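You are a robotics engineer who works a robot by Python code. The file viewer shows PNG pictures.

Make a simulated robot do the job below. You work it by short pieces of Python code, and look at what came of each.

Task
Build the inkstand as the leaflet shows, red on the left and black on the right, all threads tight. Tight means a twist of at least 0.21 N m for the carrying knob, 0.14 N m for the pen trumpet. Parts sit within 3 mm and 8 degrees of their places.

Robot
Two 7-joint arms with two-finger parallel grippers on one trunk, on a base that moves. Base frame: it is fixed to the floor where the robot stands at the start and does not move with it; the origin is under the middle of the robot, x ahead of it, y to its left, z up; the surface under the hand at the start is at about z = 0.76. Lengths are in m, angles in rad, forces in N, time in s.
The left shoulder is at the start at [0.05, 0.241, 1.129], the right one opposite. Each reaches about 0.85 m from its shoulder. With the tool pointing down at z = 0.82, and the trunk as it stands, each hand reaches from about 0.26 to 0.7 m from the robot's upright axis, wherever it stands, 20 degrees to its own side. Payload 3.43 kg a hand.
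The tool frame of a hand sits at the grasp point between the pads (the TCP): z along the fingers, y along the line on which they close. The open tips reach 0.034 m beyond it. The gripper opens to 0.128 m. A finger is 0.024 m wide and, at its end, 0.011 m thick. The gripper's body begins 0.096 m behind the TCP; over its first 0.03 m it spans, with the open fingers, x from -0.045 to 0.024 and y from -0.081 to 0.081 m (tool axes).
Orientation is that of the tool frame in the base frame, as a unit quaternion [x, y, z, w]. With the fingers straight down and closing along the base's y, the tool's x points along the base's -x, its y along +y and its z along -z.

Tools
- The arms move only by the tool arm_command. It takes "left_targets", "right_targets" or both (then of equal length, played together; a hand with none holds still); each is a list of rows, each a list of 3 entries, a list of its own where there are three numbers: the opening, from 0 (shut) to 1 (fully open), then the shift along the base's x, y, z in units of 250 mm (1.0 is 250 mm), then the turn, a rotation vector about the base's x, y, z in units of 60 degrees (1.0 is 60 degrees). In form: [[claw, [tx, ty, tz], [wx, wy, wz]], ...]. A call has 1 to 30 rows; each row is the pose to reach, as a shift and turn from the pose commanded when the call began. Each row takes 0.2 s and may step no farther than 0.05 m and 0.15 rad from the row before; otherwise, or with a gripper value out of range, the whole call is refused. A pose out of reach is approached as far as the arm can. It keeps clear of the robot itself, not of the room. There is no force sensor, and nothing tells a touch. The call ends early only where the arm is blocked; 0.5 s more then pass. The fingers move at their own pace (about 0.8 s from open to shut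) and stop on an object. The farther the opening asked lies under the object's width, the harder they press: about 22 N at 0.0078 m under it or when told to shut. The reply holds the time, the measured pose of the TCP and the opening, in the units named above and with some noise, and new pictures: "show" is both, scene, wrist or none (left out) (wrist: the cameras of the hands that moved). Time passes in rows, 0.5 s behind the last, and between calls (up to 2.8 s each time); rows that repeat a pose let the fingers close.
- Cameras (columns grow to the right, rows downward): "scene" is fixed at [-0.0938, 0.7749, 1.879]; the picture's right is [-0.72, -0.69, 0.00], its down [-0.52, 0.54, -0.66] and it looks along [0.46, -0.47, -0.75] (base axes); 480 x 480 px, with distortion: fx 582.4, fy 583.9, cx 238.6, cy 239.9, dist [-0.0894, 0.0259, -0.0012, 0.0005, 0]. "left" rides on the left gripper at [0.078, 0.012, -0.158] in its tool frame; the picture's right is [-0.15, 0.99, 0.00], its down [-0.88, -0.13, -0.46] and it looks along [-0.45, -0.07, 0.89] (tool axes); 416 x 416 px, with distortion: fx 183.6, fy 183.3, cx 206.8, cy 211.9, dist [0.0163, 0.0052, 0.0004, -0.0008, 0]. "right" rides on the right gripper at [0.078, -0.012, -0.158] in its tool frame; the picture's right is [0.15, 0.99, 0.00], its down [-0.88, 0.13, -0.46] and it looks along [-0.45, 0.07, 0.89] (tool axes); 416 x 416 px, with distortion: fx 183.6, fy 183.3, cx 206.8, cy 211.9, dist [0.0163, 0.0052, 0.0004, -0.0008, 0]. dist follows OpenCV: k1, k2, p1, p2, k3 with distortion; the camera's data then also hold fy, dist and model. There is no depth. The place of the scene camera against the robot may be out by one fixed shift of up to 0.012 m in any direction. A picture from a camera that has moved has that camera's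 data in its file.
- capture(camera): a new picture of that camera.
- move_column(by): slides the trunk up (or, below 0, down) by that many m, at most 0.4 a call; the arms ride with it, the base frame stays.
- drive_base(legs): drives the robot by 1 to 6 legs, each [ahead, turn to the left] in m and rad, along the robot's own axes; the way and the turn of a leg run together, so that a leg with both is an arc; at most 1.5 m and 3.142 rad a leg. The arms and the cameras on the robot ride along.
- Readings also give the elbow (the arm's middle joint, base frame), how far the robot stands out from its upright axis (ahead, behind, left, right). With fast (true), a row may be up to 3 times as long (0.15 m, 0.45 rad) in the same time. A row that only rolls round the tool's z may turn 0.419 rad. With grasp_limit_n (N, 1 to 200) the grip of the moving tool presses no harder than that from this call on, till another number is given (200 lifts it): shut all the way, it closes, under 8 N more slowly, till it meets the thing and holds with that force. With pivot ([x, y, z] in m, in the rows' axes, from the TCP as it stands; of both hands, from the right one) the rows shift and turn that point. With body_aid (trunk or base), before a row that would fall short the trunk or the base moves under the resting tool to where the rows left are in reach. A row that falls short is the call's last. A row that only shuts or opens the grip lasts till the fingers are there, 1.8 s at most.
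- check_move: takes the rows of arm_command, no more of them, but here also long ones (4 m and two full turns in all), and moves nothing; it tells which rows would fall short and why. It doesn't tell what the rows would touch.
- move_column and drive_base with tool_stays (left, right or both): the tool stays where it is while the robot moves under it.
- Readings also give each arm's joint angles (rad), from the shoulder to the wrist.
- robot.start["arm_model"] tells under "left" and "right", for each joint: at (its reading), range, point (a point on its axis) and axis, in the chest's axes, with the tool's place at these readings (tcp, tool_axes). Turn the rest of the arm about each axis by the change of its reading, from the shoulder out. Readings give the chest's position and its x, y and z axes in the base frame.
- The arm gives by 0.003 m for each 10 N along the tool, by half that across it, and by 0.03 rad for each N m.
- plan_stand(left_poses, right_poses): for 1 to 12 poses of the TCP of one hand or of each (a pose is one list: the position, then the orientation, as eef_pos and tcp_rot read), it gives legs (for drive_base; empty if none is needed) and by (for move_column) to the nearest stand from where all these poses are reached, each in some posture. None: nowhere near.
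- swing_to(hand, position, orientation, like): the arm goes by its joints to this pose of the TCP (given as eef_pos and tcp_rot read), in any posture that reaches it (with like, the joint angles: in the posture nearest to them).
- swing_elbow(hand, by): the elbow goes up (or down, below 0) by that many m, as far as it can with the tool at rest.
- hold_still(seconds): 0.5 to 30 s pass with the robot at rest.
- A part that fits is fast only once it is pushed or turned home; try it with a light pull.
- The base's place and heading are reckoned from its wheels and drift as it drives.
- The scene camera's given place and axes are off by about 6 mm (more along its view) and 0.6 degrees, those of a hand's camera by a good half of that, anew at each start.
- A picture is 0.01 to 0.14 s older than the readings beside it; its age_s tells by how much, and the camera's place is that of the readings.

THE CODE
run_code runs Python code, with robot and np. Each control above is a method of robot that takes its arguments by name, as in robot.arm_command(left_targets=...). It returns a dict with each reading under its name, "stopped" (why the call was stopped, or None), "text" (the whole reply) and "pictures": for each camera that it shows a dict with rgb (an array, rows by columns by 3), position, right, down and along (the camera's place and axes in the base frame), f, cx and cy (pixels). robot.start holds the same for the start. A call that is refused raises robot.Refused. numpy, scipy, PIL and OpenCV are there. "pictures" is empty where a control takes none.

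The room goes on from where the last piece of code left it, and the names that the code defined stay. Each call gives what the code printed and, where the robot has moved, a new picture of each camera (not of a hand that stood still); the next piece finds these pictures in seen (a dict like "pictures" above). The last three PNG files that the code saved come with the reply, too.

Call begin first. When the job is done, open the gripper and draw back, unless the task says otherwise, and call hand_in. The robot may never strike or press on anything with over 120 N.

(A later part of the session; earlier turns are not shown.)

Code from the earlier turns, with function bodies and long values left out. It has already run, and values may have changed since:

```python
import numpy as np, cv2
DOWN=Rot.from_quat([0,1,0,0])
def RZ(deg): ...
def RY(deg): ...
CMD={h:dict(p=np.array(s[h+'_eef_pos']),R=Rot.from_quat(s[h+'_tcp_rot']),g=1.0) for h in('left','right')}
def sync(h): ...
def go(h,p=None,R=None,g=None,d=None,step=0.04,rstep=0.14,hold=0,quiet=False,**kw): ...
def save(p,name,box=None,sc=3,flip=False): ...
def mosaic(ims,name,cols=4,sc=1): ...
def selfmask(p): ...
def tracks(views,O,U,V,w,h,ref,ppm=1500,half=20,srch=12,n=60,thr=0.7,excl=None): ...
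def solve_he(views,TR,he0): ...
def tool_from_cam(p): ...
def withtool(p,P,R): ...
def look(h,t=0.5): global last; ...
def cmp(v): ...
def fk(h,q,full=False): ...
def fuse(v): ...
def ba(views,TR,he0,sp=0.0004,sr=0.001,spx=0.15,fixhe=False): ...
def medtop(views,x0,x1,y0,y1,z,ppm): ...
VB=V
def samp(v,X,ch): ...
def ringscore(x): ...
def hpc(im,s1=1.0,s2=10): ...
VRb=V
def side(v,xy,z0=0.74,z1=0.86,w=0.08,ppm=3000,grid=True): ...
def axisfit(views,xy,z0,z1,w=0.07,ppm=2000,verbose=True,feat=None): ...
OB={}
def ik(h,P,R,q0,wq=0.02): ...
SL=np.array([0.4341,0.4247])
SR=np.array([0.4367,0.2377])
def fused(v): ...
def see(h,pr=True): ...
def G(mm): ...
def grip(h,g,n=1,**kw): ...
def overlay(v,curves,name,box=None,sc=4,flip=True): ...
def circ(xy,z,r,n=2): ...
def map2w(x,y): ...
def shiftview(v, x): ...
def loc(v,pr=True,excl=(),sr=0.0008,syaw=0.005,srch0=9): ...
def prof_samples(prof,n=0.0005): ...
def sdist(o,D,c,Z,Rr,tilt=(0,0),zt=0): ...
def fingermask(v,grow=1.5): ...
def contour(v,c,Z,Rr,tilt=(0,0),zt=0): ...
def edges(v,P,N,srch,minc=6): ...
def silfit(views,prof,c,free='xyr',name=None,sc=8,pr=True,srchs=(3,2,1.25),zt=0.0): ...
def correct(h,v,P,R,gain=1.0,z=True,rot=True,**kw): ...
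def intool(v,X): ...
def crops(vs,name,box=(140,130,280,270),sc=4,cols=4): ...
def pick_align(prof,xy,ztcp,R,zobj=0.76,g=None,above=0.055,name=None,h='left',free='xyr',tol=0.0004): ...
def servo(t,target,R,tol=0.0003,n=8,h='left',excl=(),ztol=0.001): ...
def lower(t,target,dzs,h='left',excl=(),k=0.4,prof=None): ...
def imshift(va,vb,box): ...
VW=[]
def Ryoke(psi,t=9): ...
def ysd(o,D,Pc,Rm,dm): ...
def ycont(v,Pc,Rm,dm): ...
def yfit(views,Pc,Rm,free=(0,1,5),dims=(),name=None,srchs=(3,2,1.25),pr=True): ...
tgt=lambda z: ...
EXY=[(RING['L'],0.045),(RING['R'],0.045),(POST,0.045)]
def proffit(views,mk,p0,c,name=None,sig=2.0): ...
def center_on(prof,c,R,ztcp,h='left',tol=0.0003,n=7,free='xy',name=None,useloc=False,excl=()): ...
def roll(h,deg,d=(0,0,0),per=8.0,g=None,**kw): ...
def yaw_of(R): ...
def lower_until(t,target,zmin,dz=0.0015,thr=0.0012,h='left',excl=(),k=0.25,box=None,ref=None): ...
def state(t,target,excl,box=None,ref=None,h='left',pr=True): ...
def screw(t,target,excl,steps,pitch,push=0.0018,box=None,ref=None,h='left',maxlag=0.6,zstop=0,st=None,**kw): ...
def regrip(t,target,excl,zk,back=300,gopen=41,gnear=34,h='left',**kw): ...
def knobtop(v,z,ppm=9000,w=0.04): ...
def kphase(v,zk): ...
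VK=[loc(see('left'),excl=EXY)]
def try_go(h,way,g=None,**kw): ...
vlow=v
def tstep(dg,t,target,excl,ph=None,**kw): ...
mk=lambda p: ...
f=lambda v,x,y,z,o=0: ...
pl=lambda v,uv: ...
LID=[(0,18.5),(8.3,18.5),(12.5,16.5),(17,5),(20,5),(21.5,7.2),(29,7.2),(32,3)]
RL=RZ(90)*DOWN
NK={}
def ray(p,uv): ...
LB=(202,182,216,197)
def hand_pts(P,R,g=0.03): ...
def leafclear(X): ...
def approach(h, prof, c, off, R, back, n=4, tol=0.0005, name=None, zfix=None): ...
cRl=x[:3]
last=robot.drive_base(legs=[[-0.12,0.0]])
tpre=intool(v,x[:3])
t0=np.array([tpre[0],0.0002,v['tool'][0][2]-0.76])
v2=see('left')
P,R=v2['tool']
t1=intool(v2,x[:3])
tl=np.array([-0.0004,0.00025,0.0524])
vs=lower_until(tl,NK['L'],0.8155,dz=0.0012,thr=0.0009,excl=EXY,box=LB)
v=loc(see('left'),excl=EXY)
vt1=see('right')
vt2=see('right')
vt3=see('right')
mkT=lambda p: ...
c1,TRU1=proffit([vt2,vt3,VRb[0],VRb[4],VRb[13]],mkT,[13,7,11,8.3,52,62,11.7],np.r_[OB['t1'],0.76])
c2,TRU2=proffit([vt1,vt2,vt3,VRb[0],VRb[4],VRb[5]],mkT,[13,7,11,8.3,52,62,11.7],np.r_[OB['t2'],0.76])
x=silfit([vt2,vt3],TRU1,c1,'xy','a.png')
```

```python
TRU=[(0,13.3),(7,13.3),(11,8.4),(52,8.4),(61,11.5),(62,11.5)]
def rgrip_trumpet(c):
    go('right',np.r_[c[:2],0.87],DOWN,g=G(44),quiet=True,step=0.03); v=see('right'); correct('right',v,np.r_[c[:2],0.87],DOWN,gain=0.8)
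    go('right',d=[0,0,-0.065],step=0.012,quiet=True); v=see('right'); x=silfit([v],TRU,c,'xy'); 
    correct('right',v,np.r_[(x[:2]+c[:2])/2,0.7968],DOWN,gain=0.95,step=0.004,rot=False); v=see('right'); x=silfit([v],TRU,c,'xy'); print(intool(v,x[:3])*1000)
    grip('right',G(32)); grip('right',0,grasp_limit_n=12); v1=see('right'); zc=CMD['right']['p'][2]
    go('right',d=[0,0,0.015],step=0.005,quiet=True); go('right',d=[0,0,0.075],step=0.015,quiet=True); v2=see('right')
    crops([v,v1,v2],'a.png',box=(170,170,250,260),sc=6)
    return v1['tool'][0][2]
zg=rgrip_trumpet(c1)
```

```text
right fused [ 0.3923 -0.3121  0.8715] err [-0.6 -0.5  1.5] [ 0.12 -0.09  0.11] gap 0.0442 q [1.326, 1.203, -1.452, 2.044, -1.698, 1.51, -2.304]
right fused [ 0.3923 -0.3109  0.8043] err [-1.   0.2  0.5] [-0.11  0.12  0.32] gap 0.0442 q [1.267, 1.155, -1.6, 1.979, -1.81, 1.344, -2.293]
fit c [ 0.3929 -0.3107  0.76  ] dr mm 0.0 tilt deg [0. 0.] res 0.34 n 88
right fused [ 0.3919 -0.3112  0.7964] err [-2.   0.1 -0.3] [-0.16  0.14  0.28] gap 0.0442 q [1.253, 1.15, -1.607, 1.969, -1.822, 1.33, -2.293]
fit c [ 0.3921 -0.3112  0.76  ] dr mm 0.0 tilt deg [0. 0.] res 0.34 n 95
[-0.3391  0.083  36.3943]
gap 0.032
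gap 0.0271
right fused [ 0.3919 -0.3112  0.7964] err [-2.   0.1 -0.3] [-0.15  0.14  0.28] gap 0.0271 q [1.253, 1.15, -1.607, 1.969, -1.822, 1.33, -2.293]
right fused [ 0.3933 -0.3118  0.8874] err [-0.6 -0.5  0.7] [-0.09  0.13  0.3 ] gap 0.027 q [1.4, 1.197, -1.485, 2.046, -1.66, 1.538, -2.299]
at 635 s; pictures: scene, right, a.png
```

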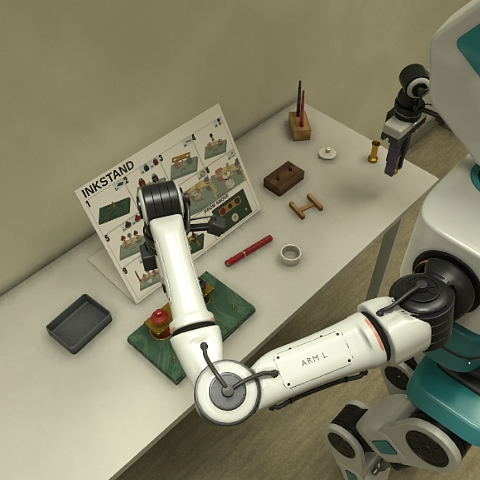

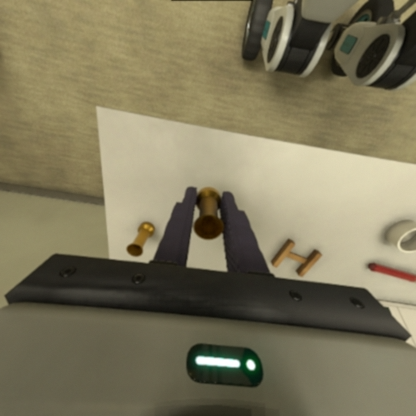

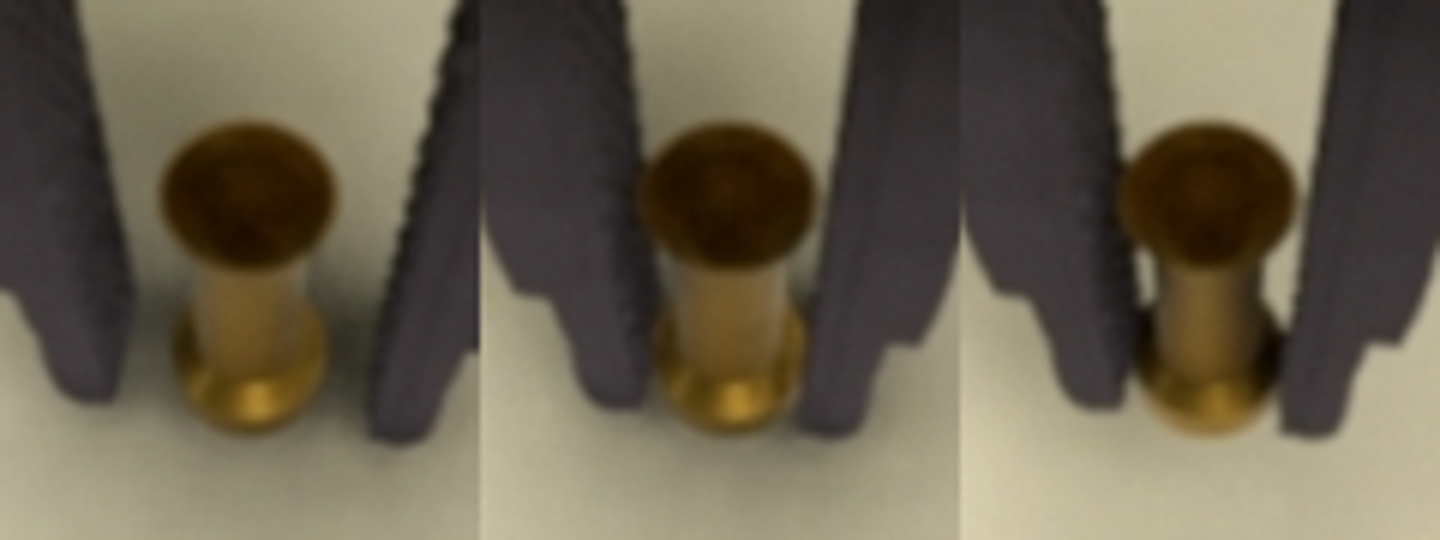

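```python
def rplace(H,zg,gopen=(33,46),R=DOWN,up=0.09):
    go('right',np.r_[H,CMD['right']['p'][2]],R,step=0.025,quiet=True)
    go('right',np.r_[H,zg+0.006],step=0.015,quiet=True); v=see('right')
    go('right',d=[0,0,zg-0.0003-v['tool'][0][2]],step=0.002,quiet=True); v=see('right')
    for g in gopen: grip('right',G(g))
    go('right',d=[0,0,up],step=0.015,quiet=True); return see('right')
H1=np.array([0.42,-0.04]); H2=np.array([0.42,-0.125])
v=rplace(H1,zg); x=silfit([v],TRU,np.r_[H1,0.76],'xy','b.png'); T1c=x[:3]
zg=rgrip_trumpet(c2)
```

```text
right fused [ 0.4193 -0.0399  0.8025] err [-0.7  0.1  0.1] [-0.05 -0.12  0.14] gap 0.027 q [1.332, 0.347, -1.641, 1.693, -1.815, 1.452, -1.775]
right fused [ 0.4201 -0.041   0.7964] err [ 0.1 -1.   0.4] [-0.02 -0.09  0.17] gap 0.027 q [1.323, 0.346, -1.646, 1.684, -1.824, 1.442, -1.78]
gap 0.0325
gap 0.0461
right fused [ 0.4196 -0.0404  0.8865] err [-0.4 -0.4  0.4] [-0.03 -0.09  0.11] gap 0.0461 q [1.464, 0.363, -1.536, 1.756, -1.67, 1.587, -1.752]
fit c [ 0.4203 -0.0405  0.76  ] dr mm 0.0 tilt deg [0. 0.] res 0.18 n 73
right fused [ 0.5021 -0.4065  0.87  ] err [-0.5 -0.2 -0. ] [-0.04  0.15  0.08] gap 0.044 q [1.41, 1.059, -1.48, 1.45, -1.642, 1.515, -2.754]
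right fused [ 0.5019 -0.4057  0.8058] err [-1.   0.4  0.8] [-0.08  0.32  0.18] gap 0.044 q [1.333, 1.028, -1.564, 1.4, -1.66, 1.36, -2.763]
fit c [ 0.5031 -0.4061  0.76  ] dr mm 0.0 tilt deg [0. 0.] res 0.4 n 108
right fused [ 0.5034 -0.407   0.7969] err [-0.4 -0.5  0.4] [-0.11  0.3   0.19] gap 0.044 q [1.318, 1.016, -1.567, 1.377, -1.663, 1.342, -2.773]
fit c [ 0.5026 -0.4062  0.76  ] dr mm 0.0 tilt deg [0. 0.] res 0.27 n 102
[ 0.6603  0.8819 36.8786]
gap 0.0322
gap 0.0277
right fused [ 0.5034 -0.4069  0.7969] err [-0.4 -0.3  0.5] [-0.08  0.27  0.18] gap 0.0274 q [1.318, 1.016, -1.567, 1.377, -1.662, 1.342, -2.773]
right fused [ 0.5037 -0.407   0.8868] err [-0.1 -0.4  0.4] [-0.07  0.14  0.11] gap 0.0274 q [1.461, 1.061, -1.497, 1.45, -1.621, 1.543, -2.756]
at 658 s; pictures: scene, right, b.png, a.png
```

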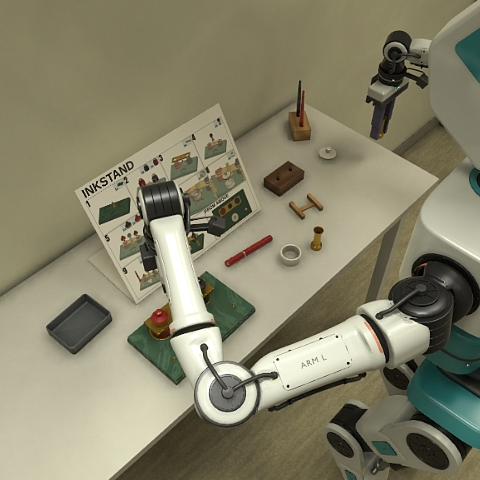

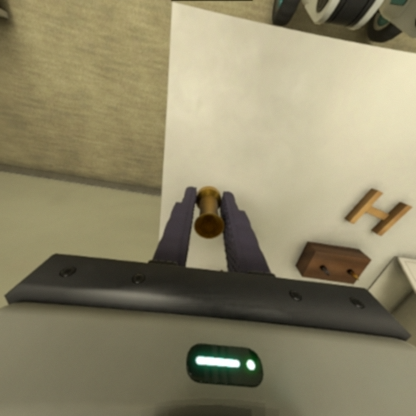

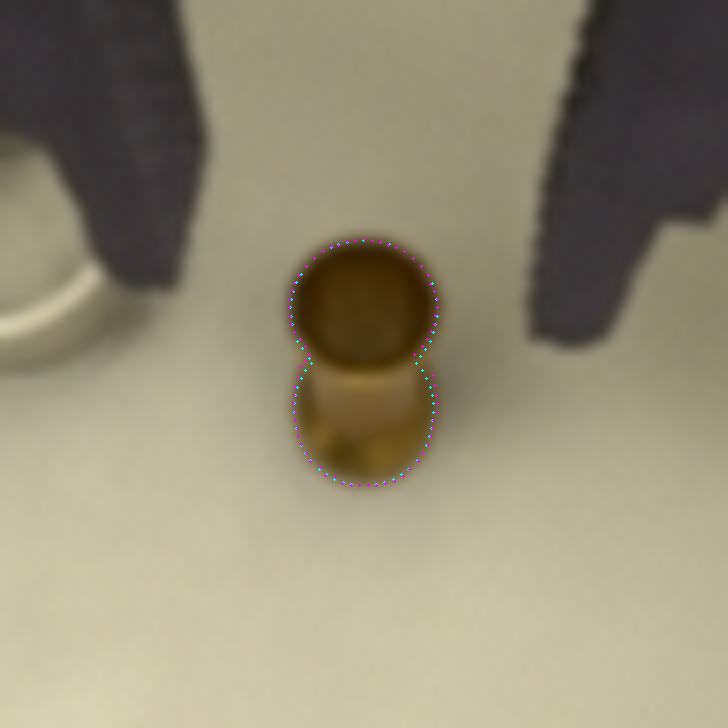

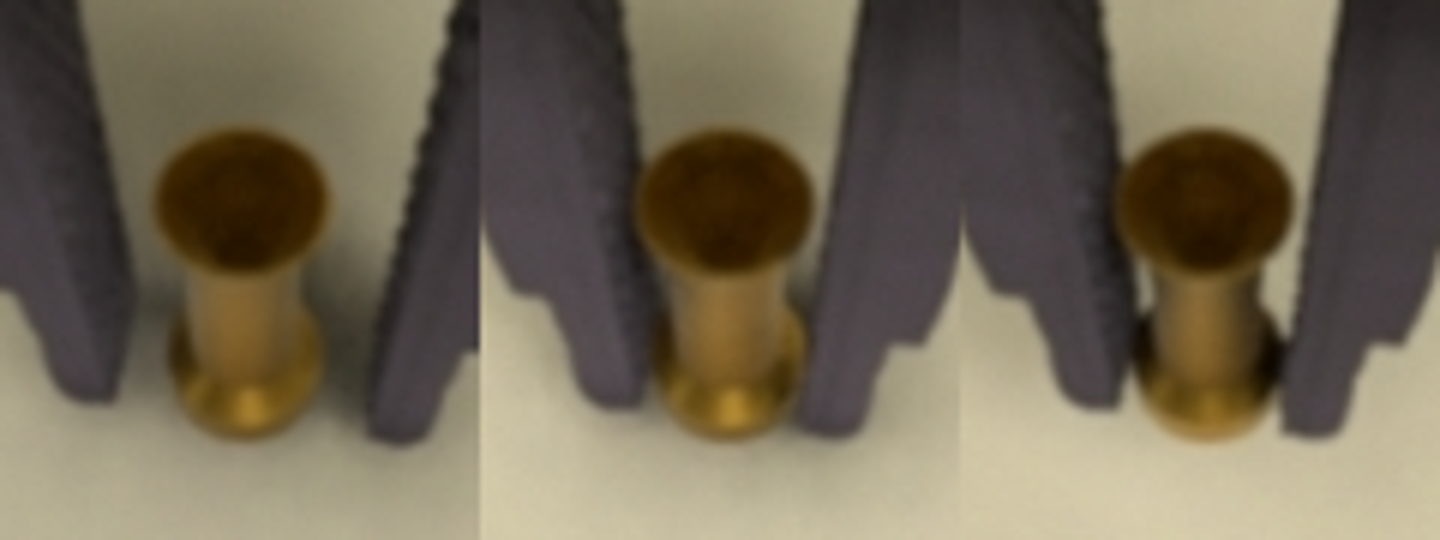

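```python
go('right',[0.43,-0.25,0.89],quiet=True,step=0.025)
v=rplace(H2,zg); x=silfit([v],TRU,np.r_[H2,0.76],'xy'); T2c=x[:3]
go('right',[0.45,-0.36,1.0],DOWN,quiet=True)
VT=[]
for P,R in [([0.41,0.15,0.95],RZ(30)*DOWN),([0.46,-0.03,0.88],RZ(0)*RY(-30)*DOWN),([0.43,-0.06,0.88],RZ(-30)*RY(-30)*DOWN),([0.42,-0.04,0.88],RZ(60)*DOWN)]:
    if not try_go('left',[(P,R)],g=1): continue
    VT.append(see('left'))
T1c,TRU=proffit(VT,mkT,[13.5,7,11,8.3,52,62,11.7],T1c)
mosaic([side(u,T1c,0.745,0.835,0.05,9000)[0] for u in VT[:3]]+[side(u,T2c,0.745,0.835,0.05,9000)[0] for u in VT[2:3]],'a.png',cols=4)
```

```text
right fused [ 0.4198 -0.1253  0.8035] err [-0.2 -0.3  0.6] [-0.09  0.02  0.02] gap 0.0274 q [1.319, 0.606, -1.627, 1.833, -1.824, 1.436, -1.892]
right fused [ 0.4197 -0.1251  0.7972] err [-0.3 -0.1  1.2] [-0.07 -0.    0.06] gap 0.0274 q [1.309, 0.602, -1.632, 1.826, -1.834, 1.426, -1.894]
gap 0.0324
gap 0.0455
right fused [ 0.4199 -0.1243  0.8864] err [-0.1  0.7  0.3] [-0.09  0.05  0.06] gap 0.0455 q [1.452, 0.621, -1.525, 1.895, -1.669, 1.581, -1.873]
fit c [ 0.4191 -0.1253  0.76  ] dr mm 0.0 tilt deg [0. 0.] res 0.29 n 74
left fused [0.4112 0.1511 0.9523] err [1.2 1.1 2.3] [-0.27  0.15 -0.3 ] gap 0.1278 q [1.312, 0.654, -1.14, 1.957, -1.66, 1.892, -1.379]
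left fused [ 0.4607 -0.0287  0.8814] err [0.7 1.3 1.4] [-0.03  0.04 -0.19] gap 0.1278 q [1.405, 0.164, -1.627, 1.834, -2.271, 1.59, -1.463]
left fused [ 0.432  -0.059   0.8817] err [2.  1.  1.7] [-0.02 -0.14 -0.13] gap 0.1278 q [1.436, 0.251, -1.667, 1.955, -2.243, 1.323, -1.869]
left fused [ 0.4215 -0.0393  0.8812] err [1.5 0.7 1.2] [ 0.05  0.13 -0.48] gap 0.1278 q [1.279, 0.086, -1.347, 1.534, -1.871, 1.751, -0.716]
c [ 0.4205 -0.0404  0.76  ] p [14.2  8.4 11.2  8.5 53.1 62.3 11.8] res 0.2798739444975478
at 680 s; pictures: scene, right, left, a.png
```

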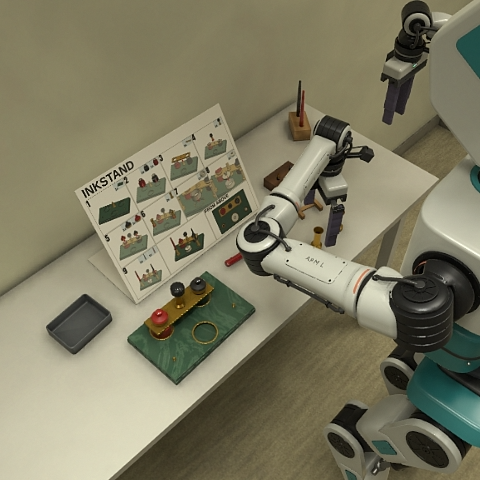

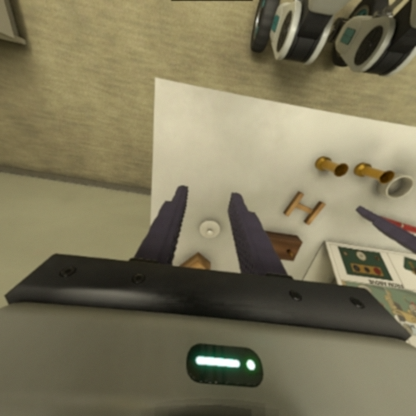

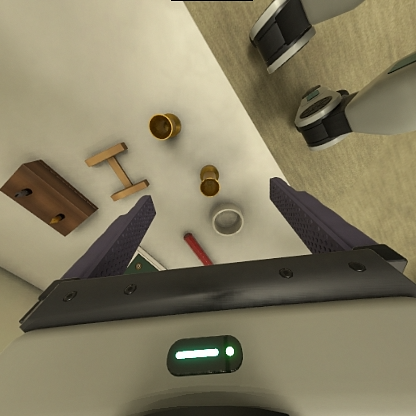

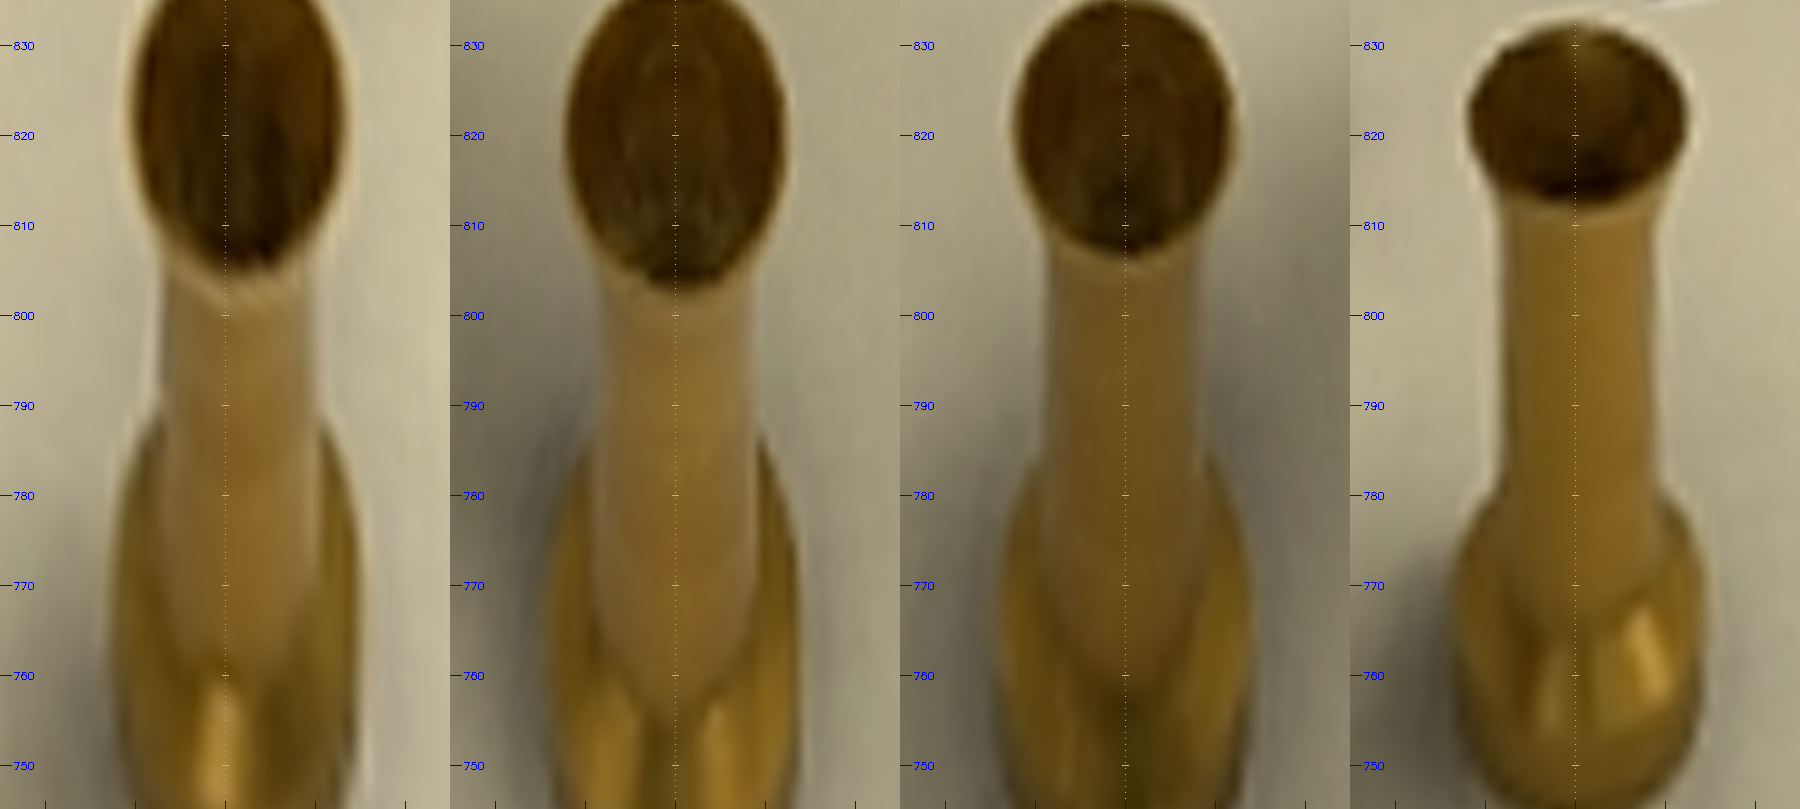

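```python
def lpick_trumpet(c,R):
    try_go('left',[(np.r_[c[:2],0.875],R)],g=G(44))
    v,x=center_on(TRU,c,R,0.875,n=2,tol=0.001)
    go('left',d=[0,0,-0.07],step=0.012,quiet=True)
    v,x=center_on(TRU,x[:3],R,0.7966,tol=0.0004,n=7); tpre=intool(v,x[:3]); print('pre',tpre*1000)
    grip('left',G(33)); grip('left',0,grasp_limit_n=14)
    v1=see('left'); t0=np.array([tpre[0],0.0002,v1['tool'][0][2]-0.76])
    go('left',d=[0,0,0.015],step=0.005,quiet=True); go('left',d=[0,0,0.09],step=0.02,quiet=True)
    v2=see('left'); P,Rr=v2['tool']; x=silfit([v2],TRU,P+Rr.apply(t0),'xyab','b.png'); t1=intool(v2,x[:3]); print('in tool',t1*1000)
    crops([v,v1,v2],'a.png',box=(170,170,250,260),sc=6)
    return t0,t1
RT=RZ(60)*DOWN
t0,t1=lpick_trumpet(T1c,RT)
```

```text
centre e mm [2.39 1.26 0.72] rot [ 0.08  0.16 -0.48]
  centre e mm [-0.14  0.35  1.29] rot [0.13 0.09 0.06]
  centre e mm [-0.34  0.39  9.31] rot [0.07 0.1  0.04]
  centre e mm [-0.13  0.21  1.21] rot [0.07 0.12 0.04]
pre [ 0.1153 -0.3089 37.8071]
gap 0.033
gap 0.0271
left fused [ 0.4208 -0.0408  0.7982] err [2.1 0.4 1.4] [ 0.05  0.07 -0.31] gap 0.0271 q [1.166, 0.086, -1.459, 1.464, -1.979, 1.599, -0.745]
left fused [ 0.4209 -0.0398  0.9025] err [2.2 1.4 0.8] [ 0.05  0.09 -0.31] gap 0.0271 q [1.361, 0.087, -1.358, 1.543, -1.787, 1.756, -0.681]
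fit c [ 0.4206 -0.0397  0.8643] dr mm 0.0 tilt deg [0.2 0.5] res 0.11 n 65
in tool [ 0.0658  0.2626 38.1599]
at 691 s; pictures: scene, left, b.png, a.png
```

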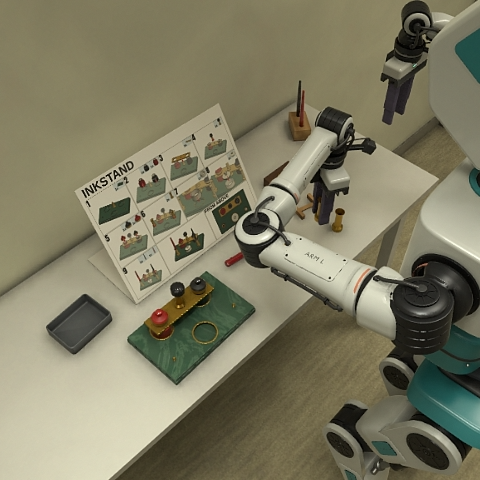

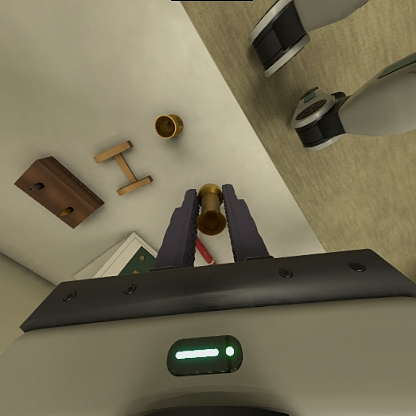

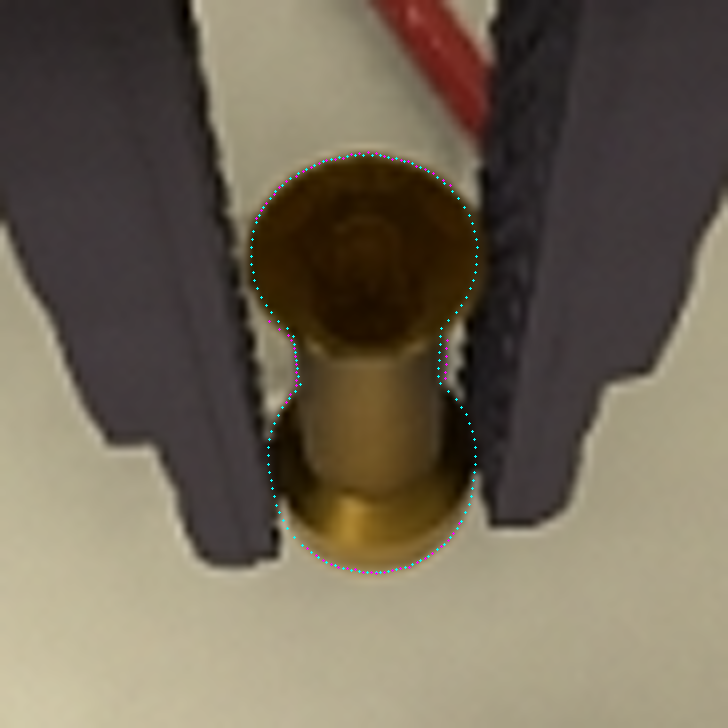

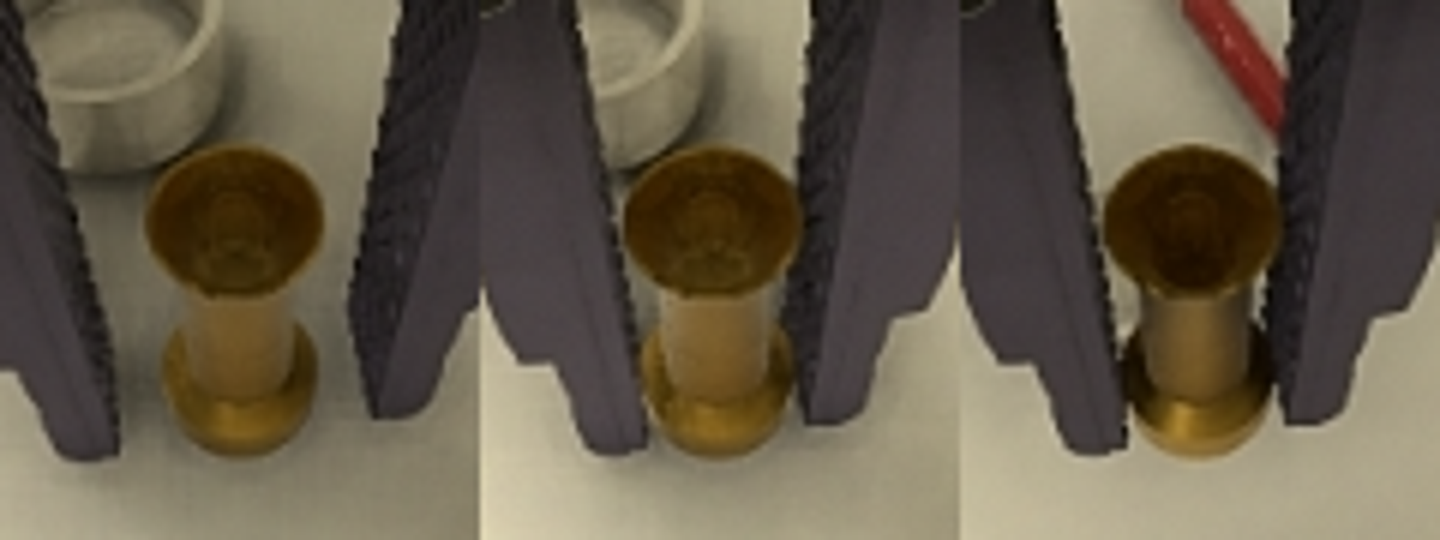

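```python
STUD=[(0,3),(8,3),(9,2.3)]
sv=[VB[i] for i in range(len(VB))]
for nm,S_ in(('SL',SL),('SR',SR)):
    x=silfit(sv,STUD,np.r_[S_,0.782],'xyr',srchs=(2,1.5,1.25)); print(nm,(x[:2]-S_)*1000); S_[:]=(S_+x[:2])/2
tt=np.array([0.0001,0.00025,0.0382])
try_go('left',[([0.41,0.2,0.92],RT),(np.r_[SL,0.92],RT)],step=0.03)
roll('left',240,per=20); print(last["left joints allow a turn about the tool's z of"],last['left_joint angles'])
go('left',np.r_[SL,0.85],step=0.015,quiet=True)
EXT=EXY+[(SL,0.03)]
v=servo(tt,np.r_[SL,0.794],RZ(300)*DOWN,excl=EXT,tol=0.00035)
save(v,'a.png',box=(80,60,340,270),sc=5,flip=True)
```

```text
fit c [0.4347 0.4233 0.782 ] dr mm -0.53 tilt deg [0. 0.] res 0.4 n 250
SL [ 0.6366 -1.3793]
fit c [0.4371 0.2383 0.782 ] dr mm -1.24 tilt deg [0. 0.] res 0.43 n 201
SR [0.4394 0.5739]
[5.411, -0.349] [1.162, 1.253, -1.056, 1.728, -1.677, 1.716, 2.522]
  servo e mm [ 2.35  0.92 18.89] rot [ 0.21 -0.03 -0.44]
  servo e mm [0.03 0.41 2.07] rot [0.17 0.07 0.07]
  servo e mm [-0.06  0.66  0.4 ] rot [ 0.18 -0.01  0.09]
  servo e mm [-0.02  0.66  0.08] rot [0.22 0.05 0.05]
  servo e mm [ 0.81 -0.13 -0.54] rot [0.18 0.03 0.03]
  servo e mm [-0.66 -0.    0.19] rot [0.2  0.02 0.09]
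  servo e mm [ 0.06 -0.7  -0.03] rot [0.19 0.01 0.02]
  servo e mm [ 0.1  -0.81 -0.26] rot [0.19 0.01 0.11]
at 707 s; pictures: scene, left, a.png
```

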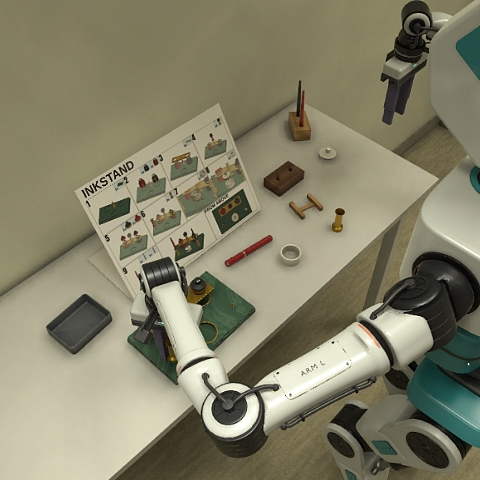

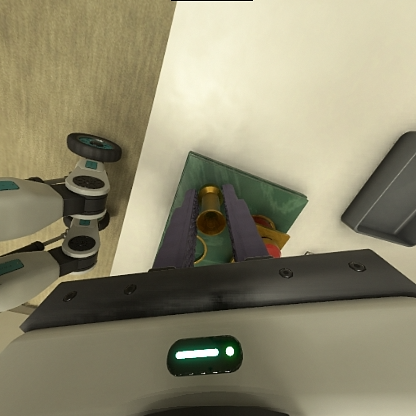

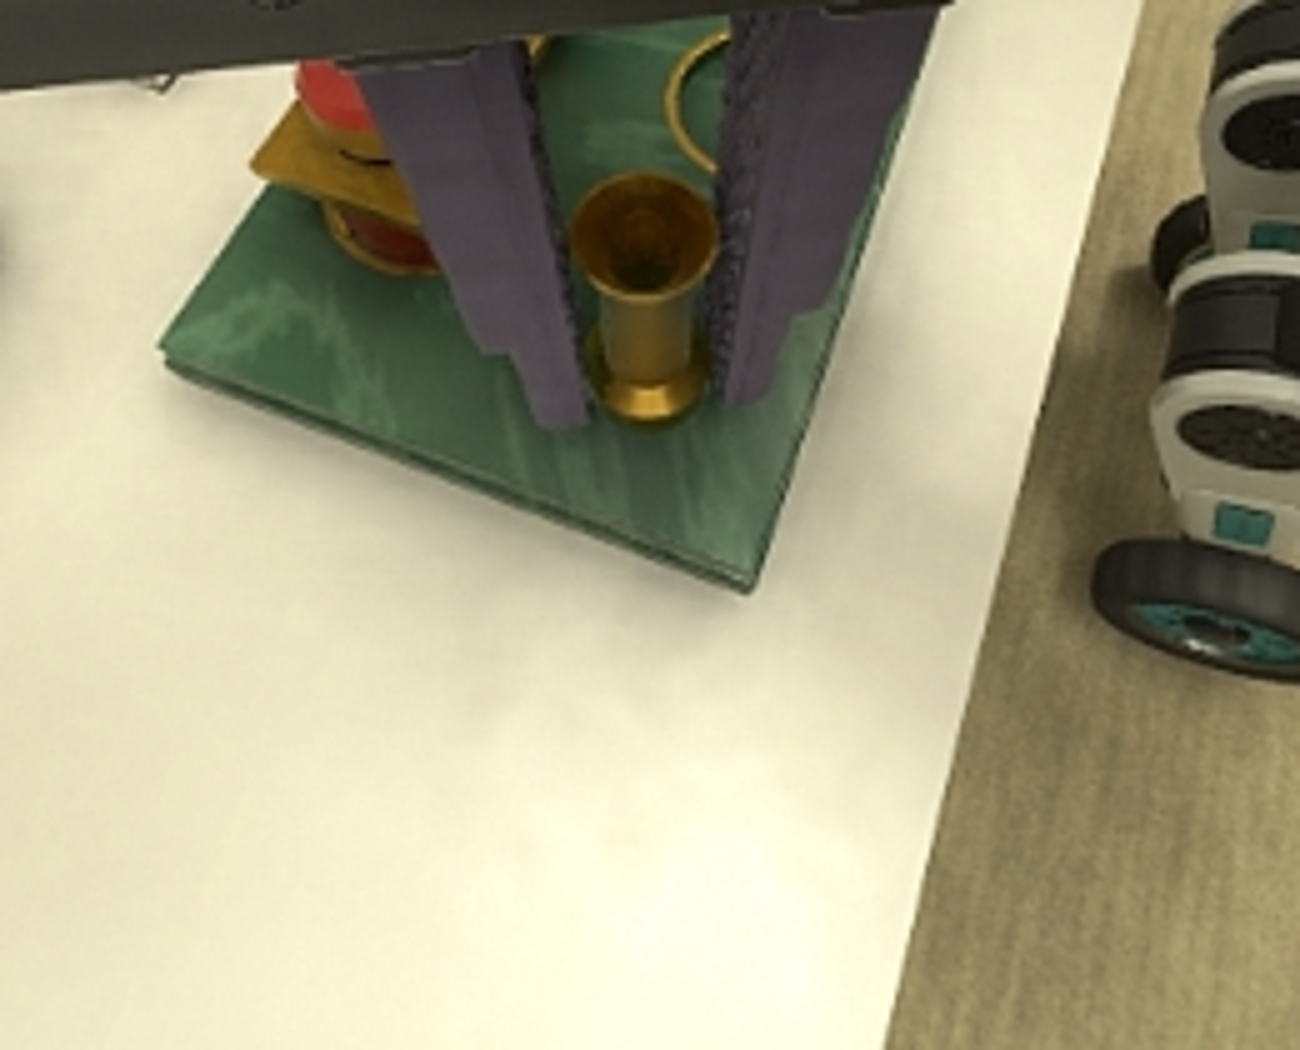

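```python
ims=[]
near=[u for u in VB]+VW+VK[:2]
for S_ in(np.array([0.4341,0.4247]),np.array([0.4367,0.2377])):
    for z in(0.782,0.7905):
        im=medtop(near,S_[0]-0.008,S_[0]+0.008,S_[1]-0.008,S_[1]+0.008,z,25000).copy(); im[200,::4]=255; im[::4,200]=255; ims.append(im)
mosaic(ims,'a.png',cols=4)
ims=[]
for S_ in(np.array([0.4341,0.4247]),np.array([0.4367,0.2377])):
    ds=sorted(near+[vlow],key=lambda u:np.linalg.norm(u['position']-np.r_[S_,0.79]))
    for u in [vlow,VW[1],VB[11],VB[10],VB[9],VB[13]]: ims.append(side(u,S_,0.772,0.80,0.02,14000)[0])
mosaic(ims,'b.png',cols=6)
```

```text
at 707 s; pictures: a.png, b.png
```

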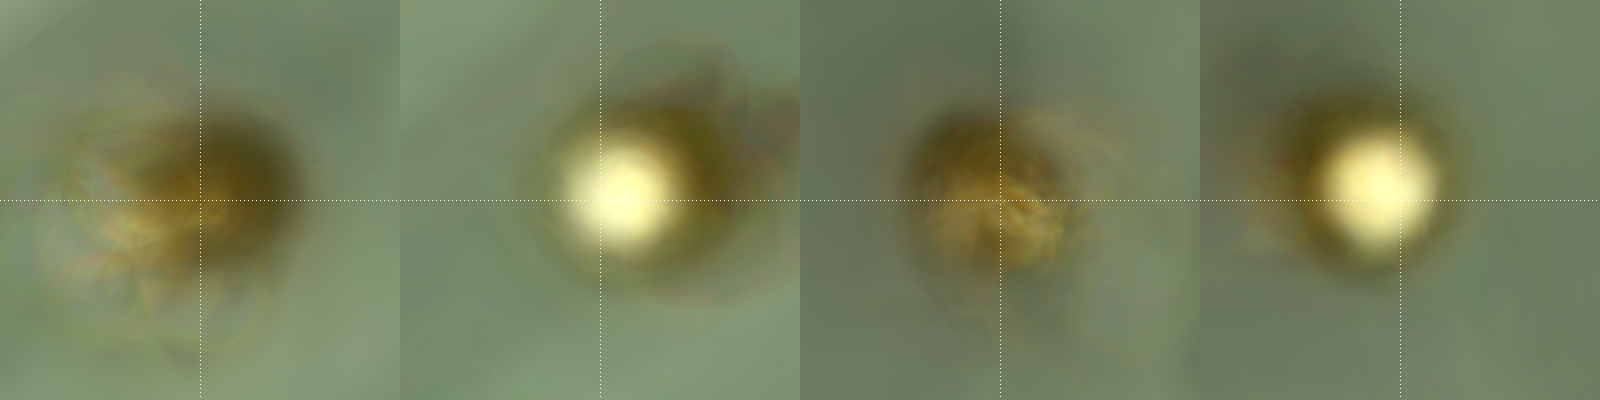

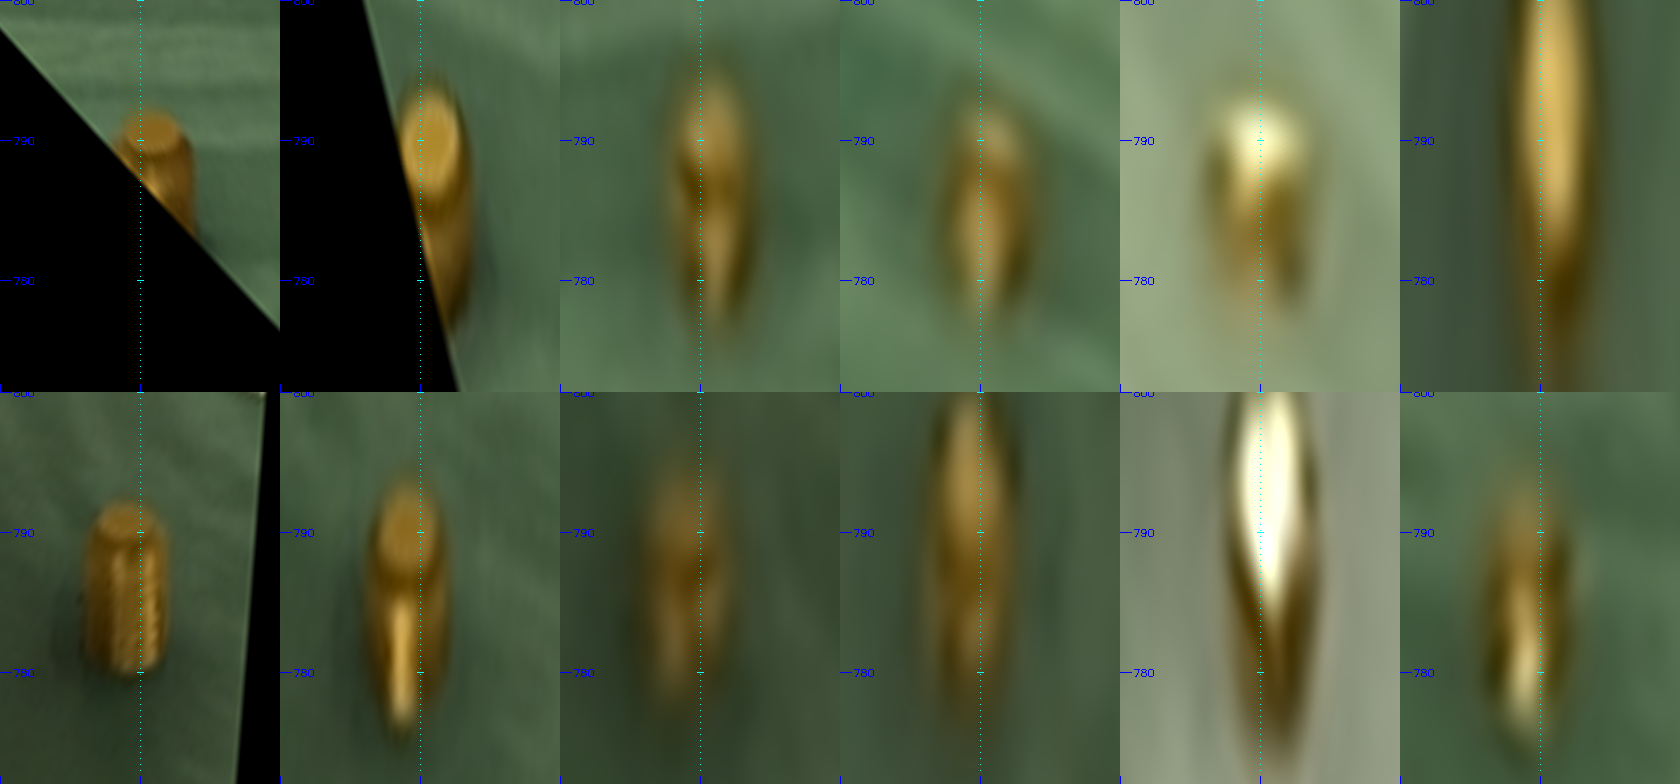

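```python
SL[:]=[0.4342,0.4238]; SR[:]=[0.4371,0.2385]
go('left',d=[0,0,0.003],quiet=True); roll('left',-140,per=15)
v=servo(tt,np.r_[SL,0.7925],RZ(160)*DOWN,excl=EXT,tol=0.0004,n=10); _=loc(v,excl=EXT)
TB=(199,205,223,234)
vs=lower_until(tt,SL,0.783,dz=0.001,thr=0.001,excl=EXT,box=TB,k=0.15)
crops([v]+vs[-2:],'a.png',box=(170,170,250,260),sc=6)
```

```text
servo e mm [0.5  0.37 4.01] rot [ 0.07 -0.27  0.28]
  servo e mm [0.53 0.31 0.75] rot [ 0.1  -0.19  0.31]
  servo e mm [-0.29 -0.24  0.4 ] rot [ 0.08 -0.23  0.34]
loc n 81 res px 0.13 shift mm [ 0.01  0.01 -0.04] deg [-0.01  0.   -0.  ] tool [0.4338 0.4238 0.8311]
  z 0.7915 xy e [-0.16 -0.33] tool-cmd [2.2 1.  0.6] [ 0.08 -0.21 -0.01] gap 0.0271 slip [0.04 0.02 1.  ]
  z 0.7912 xy e [-0.15 -0.25] tool-cmd [2.2 1.  1.3] [ 0.08 -0.21  0.01] gap 0.0271 slip [0.03 0.03 1.  ]
  z 0.7894 xy e [-0.21 -0.27] tool-cmd [2.1 1.  0.6] [ 0.08 -0.21  0.01] gap 0.0271 slip [0.04 0.03 1.  ]
  z 0.7892 xy e [-0.17 -0.15] tool-cmd [2.1 1.  1.3] [ 0.09 -0.22  0.01] gap 0.0271 slip [0.04 0.03 1.  ]
  z 0.7877 xy e [-0.2  -0.18] tool-cmd [2.1 1.  0.8] [ 0.07 -0.21  0.02] gap 0.0271 slip [0.03 0.02 1.  ]
  z 0.7872 xy e [-0.02  0.07] tool-cmd [2.2 1.2 1.3] [ 0.07 -0.25 -0.  ] gap 0.0271 slip [0.03 0.02 1.  ]
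  z 0.7859 xy e [-0.02  0.01] tool-cmd [2.2 1.2 1. ] [ 0.05 -0.19 -0.05] gap 0.0269 slip [-0.18 -0.23  0.96]
  z 0.7858 xy e [-0.04 -0.  ] tool-cmd [2.2 1.2 2. ] [ 0.04 -0.21 -0.02] gap 0.0269 slip [-0.16 -0.27  0.96]
  z 0.7858 xy e [-0.05 -0.02] tool-cmd [2.2 1.2 2.9] [ 0.05 -0.22  0.02] gap 0.0269 slip [-0.19 -0.24  0.96]
contact
at 722 s; pictures: scene, left, a.png
```

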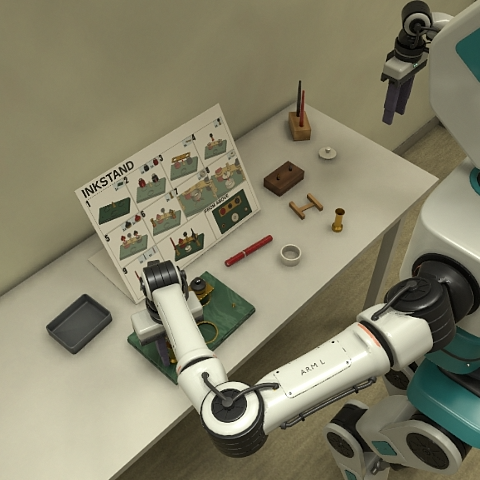

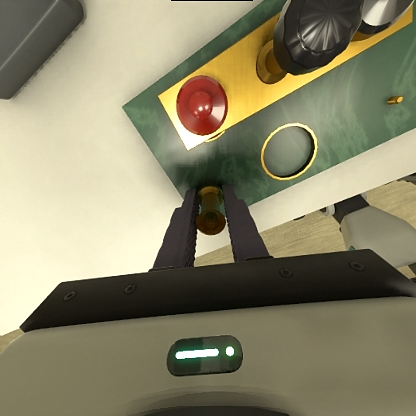

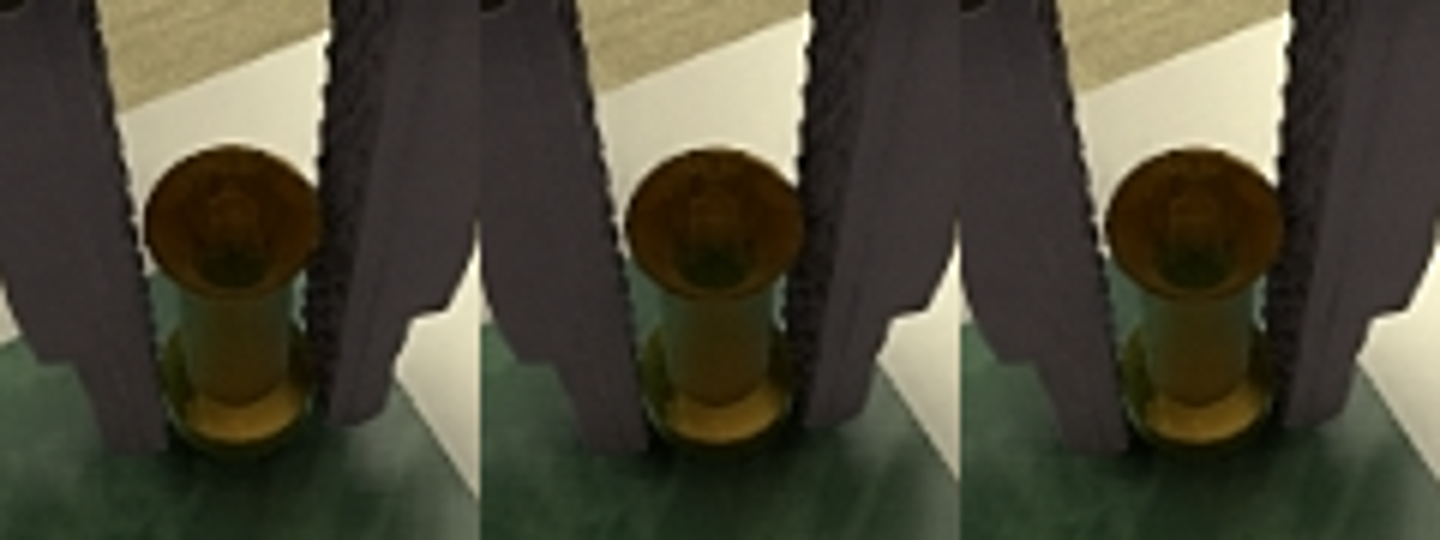

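```python
o=screw(tt,SL,EXT,[32]*5,0.001,push=0.0019)
go('left',d=[0,0,0.0028],step=0.002,quiet=True); st=state(tt,SL,EXT)
go('left',d=[0,0,-0.0018],step=0.002,quiet=True); st=state(tt,SL,EXT)
```

```text
yaw 160 z 0.7858 e [-0.02 -0.03] push 3.0 lag [ 0.06 -0.22  0.07] base 0.01 [-0.6 -0.3] gap 0.0269 slip  q7 0.089
yaw 128 z 0.7857 e [ 0.07 -0.01] push 2.2 lag [-0.05 -0.27 -0.33] base -0.03 [-0.5 -0.2] gap 0.0269 slip  q7 -0.478
yaw 96 z 0.7857 e [ 0.14 -0.06] push 2.1 lag [-0.1  -0.43 -0.21] base -0.06 [-0.  -0.3] gap 0.0269 slip  q7 -1.035
yaw 64 z 0.7858 e [ 0.09 -0.03] push 2.1 lag [-0.09  0.04 -0.07] base -0.02 [-0.8 -0.2] gap 0.0269 slip  q7 -1.593
yaw 32 z 0.7858 e [0.22 0.03] push 2.0 lag [ 0.   -0.25 -0.19] base 0.04 [-0.3 -0.1] gap 0.0269 slip  q7 -2.15
yaw 0 z 0.7854 e [ 0.47 -0.06] push 1.7 lag [-0.04  0.01 -0.26] base 0.1 [-0.4 -0. ] gap 0.0269 slip  q7 -2.712
yaw 0 z 0.7855 e [0.36 0.01] push -1.1 lag [-0.09  0.11 -0.18] base 0.06 [-0.5 -0.5] gap 0.0269 slip  q7 -2.71
yaw 0 z 0.7856 e [0.3  0.02] push 0.9 lag [-0.02 -0.06 -0.11] base 0.05 [-0.1 -0.3] gap 0.0269 slip  q7 -2.707
at 732 s; pictures: scene, left
```

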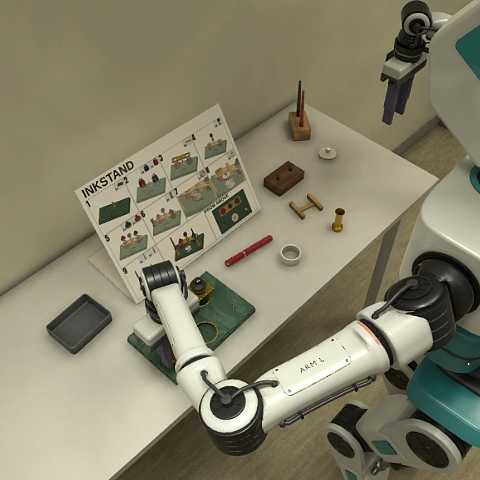

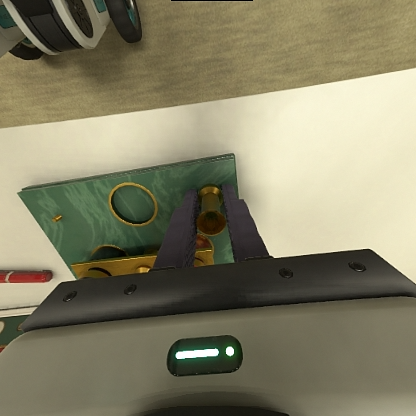

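```python
zt=0.7855
for k in range(3):
    t_=regrip(tt,SL,EXT,zt,gopen=37,grasp_limit_n=14)
    o=screw(t_,SL,EXT,[50]*6,0.001,push=0.0011,maxlag=0.3); zt=o[-1]['z']; print('tip height over marble mm',round((o[-1]['v']['tool'][0][2]-0.034-0.782)*1000,1))
    if abs(yaw_of(CMD['left']['R']))>2: break
```

```text
gap 0.0368
regrip e [-0.31 -0.9 ]
gap 0.0267
yaw 300 z 0.7855 e [-0.07 -0.4 ] push 0.9 lag [ 0.24  0.14 -0.33] base 0.1 [-0.3  0. ] gap 0.0267 slip  q7 2.517
yaw 250 z 0.7849 e [-0.03 -0.41] push 0.6 lag [ 0.33 -0.1  -0.29] base -0.02 [-0.1 -0.2] gap 0.0267 slip  q7 1.649
yaw 200 z 0.7852 e [0.31 0.16] push 1.3 lag [ 0.05 -0.42 -0.47] base 0.07 [ 0.1 -0.1] gap 0.0264 slip  q7 0.773
yaw 150 z 0.7851 e [ 0.56 -0.05] push 1.2 lag [-0.14 -0.36 -0.03] base 0.09 [-0.2 -0.1] gap 0.0264 slip  q7 -0.094
yaw 100 z 0.7847 e [ 0.52 -0.37] push 0.9 lag [-0.38 -0.22 -0.2 ] base -0.04 [-0.3  0.2] gap 0.0264 slip  q7 -0.967
yaw 50 z 0.7852 e [ 0.01 -0.37] push 1.7 lag [-0.25  0.09 -0.39] base -0.03 [0.4 0.3] gap 0.0264 slip  q7 -1.845
yaw 0 z 0.7849 e [ 0.01 -0.21] push 1.1 lag [-0.04  0.29 -0.32] base 0.01 [-0.3 -0.5] gap 0.0264 slip  q7 -2.714
tip height over marble mm 7.2
gap 0.0376
regrip e [-0.17  0.64]
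gap 0.0275
yaw 300 z 0.785 e [-0.5   0.12] push 1.2 lag [ 0.18 -0.   -0.25] base 0.0 [-0.2 -0.5] gap 0.0275 slip  q7 2.517
yaw 250 z 0.7845 e [0.14 0.3 ] push 0.8 lag [ 0.17 -0.17 -0.25] base 0.05 [-0.2 -0.4] gap 0.0275 slip  q7 1.644
yaw 200 z 0.7844 e [0.56 0.22] push 1.0 lag [-0.05 -0.26 -0.29] base 0.05 [-0.2 -0.1] gap 0.0275 slip  q7 0.771
yaw 150 z 0.7842 e [ 0.73 -0.18] push 1.0 lag [-0.1  -0.   -0.41] base 0.02 [ 0.2 -0.9] gap 0.0275 slip  q7 -0.099
yaw 100 z 0.784 e [ 0.49 -0.41] push 1.0 lag [-0.58 -0.12 -0.4 ] base 0.01 [-0.4 -0.5] gap 0.0274 slip  q7 -0.979
yaw 50 z 0.7845 e [0.97 0.72] push 1.7 lag [ 0.1   0.01 -0.1 ] base -0.02 [-0.3  0.3] gap 0.0264 slip  q7 -1.84
yaw 0 z 0.784 e [ 1.53 -0.25] push 0.9 lag [-0.19  0.03 -0.31] base 0.1 [-0.2 -0.1] gap 0.0264 slip  q7 -2.716
tip height over marble mm 6.3
gap 0.0372
regrip e [ 0.16 -0.02]
gap 0.0276
yaw 300 z 0.7839 e [-0.07 -0.2 ] push 1.0 lag [ 0.17 -0.03 -0.24] base 0.15 [-0.6  0.6] gap 0.0276 slip  q7 2.519
yaw 250 z 0.7834 e [ 0.12 -0.08] push 0.8 lag [ 0.1  -0.19 -0.02] base 0.08 [-0.5 -0.1] gap 0.0276 slip  q7 1.653
yaw 200 z 0.7835 e [0.25 0.13] push 1.2 lag [-0.13 -0.22 -0.06] base 0.1 [-0.3 -0.2] gap 0.0276 slip  q7 0.777
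yaw 150 z 0.7835 e [ 0.46 -0.02] push 1.3 lag [-0.16 -0.07 -0.37] base 0.04 [-0.4 -0.7] gap 0.0276 slip  q7 -0.099
yaw 100 z 0.7831 e [0.13 1.47] push 0.9 lag [-0.04 -0.11 -0.12] base -0.04 [-0.5 -0.3] gap 0.0265 slip  q7 -0.969
yaw 50 z 0.7835 e [1.31 1.05] push 1.6 lag [ 0.03  0.01 -0.27] base -0.04 [-0.5 -0.6] gap 0.0265 slip  q7 -1.843
yaw 0 z 0.783 e [ 2.02 -0.35] push 0.9 lag [-0.19 -0.14 -0.36] base 0.11 [-0.8  0.2] gap 0.0265 slip  q7 -2.714
tip height over marble mm 5.6
at 797 s; pictures: scene
```

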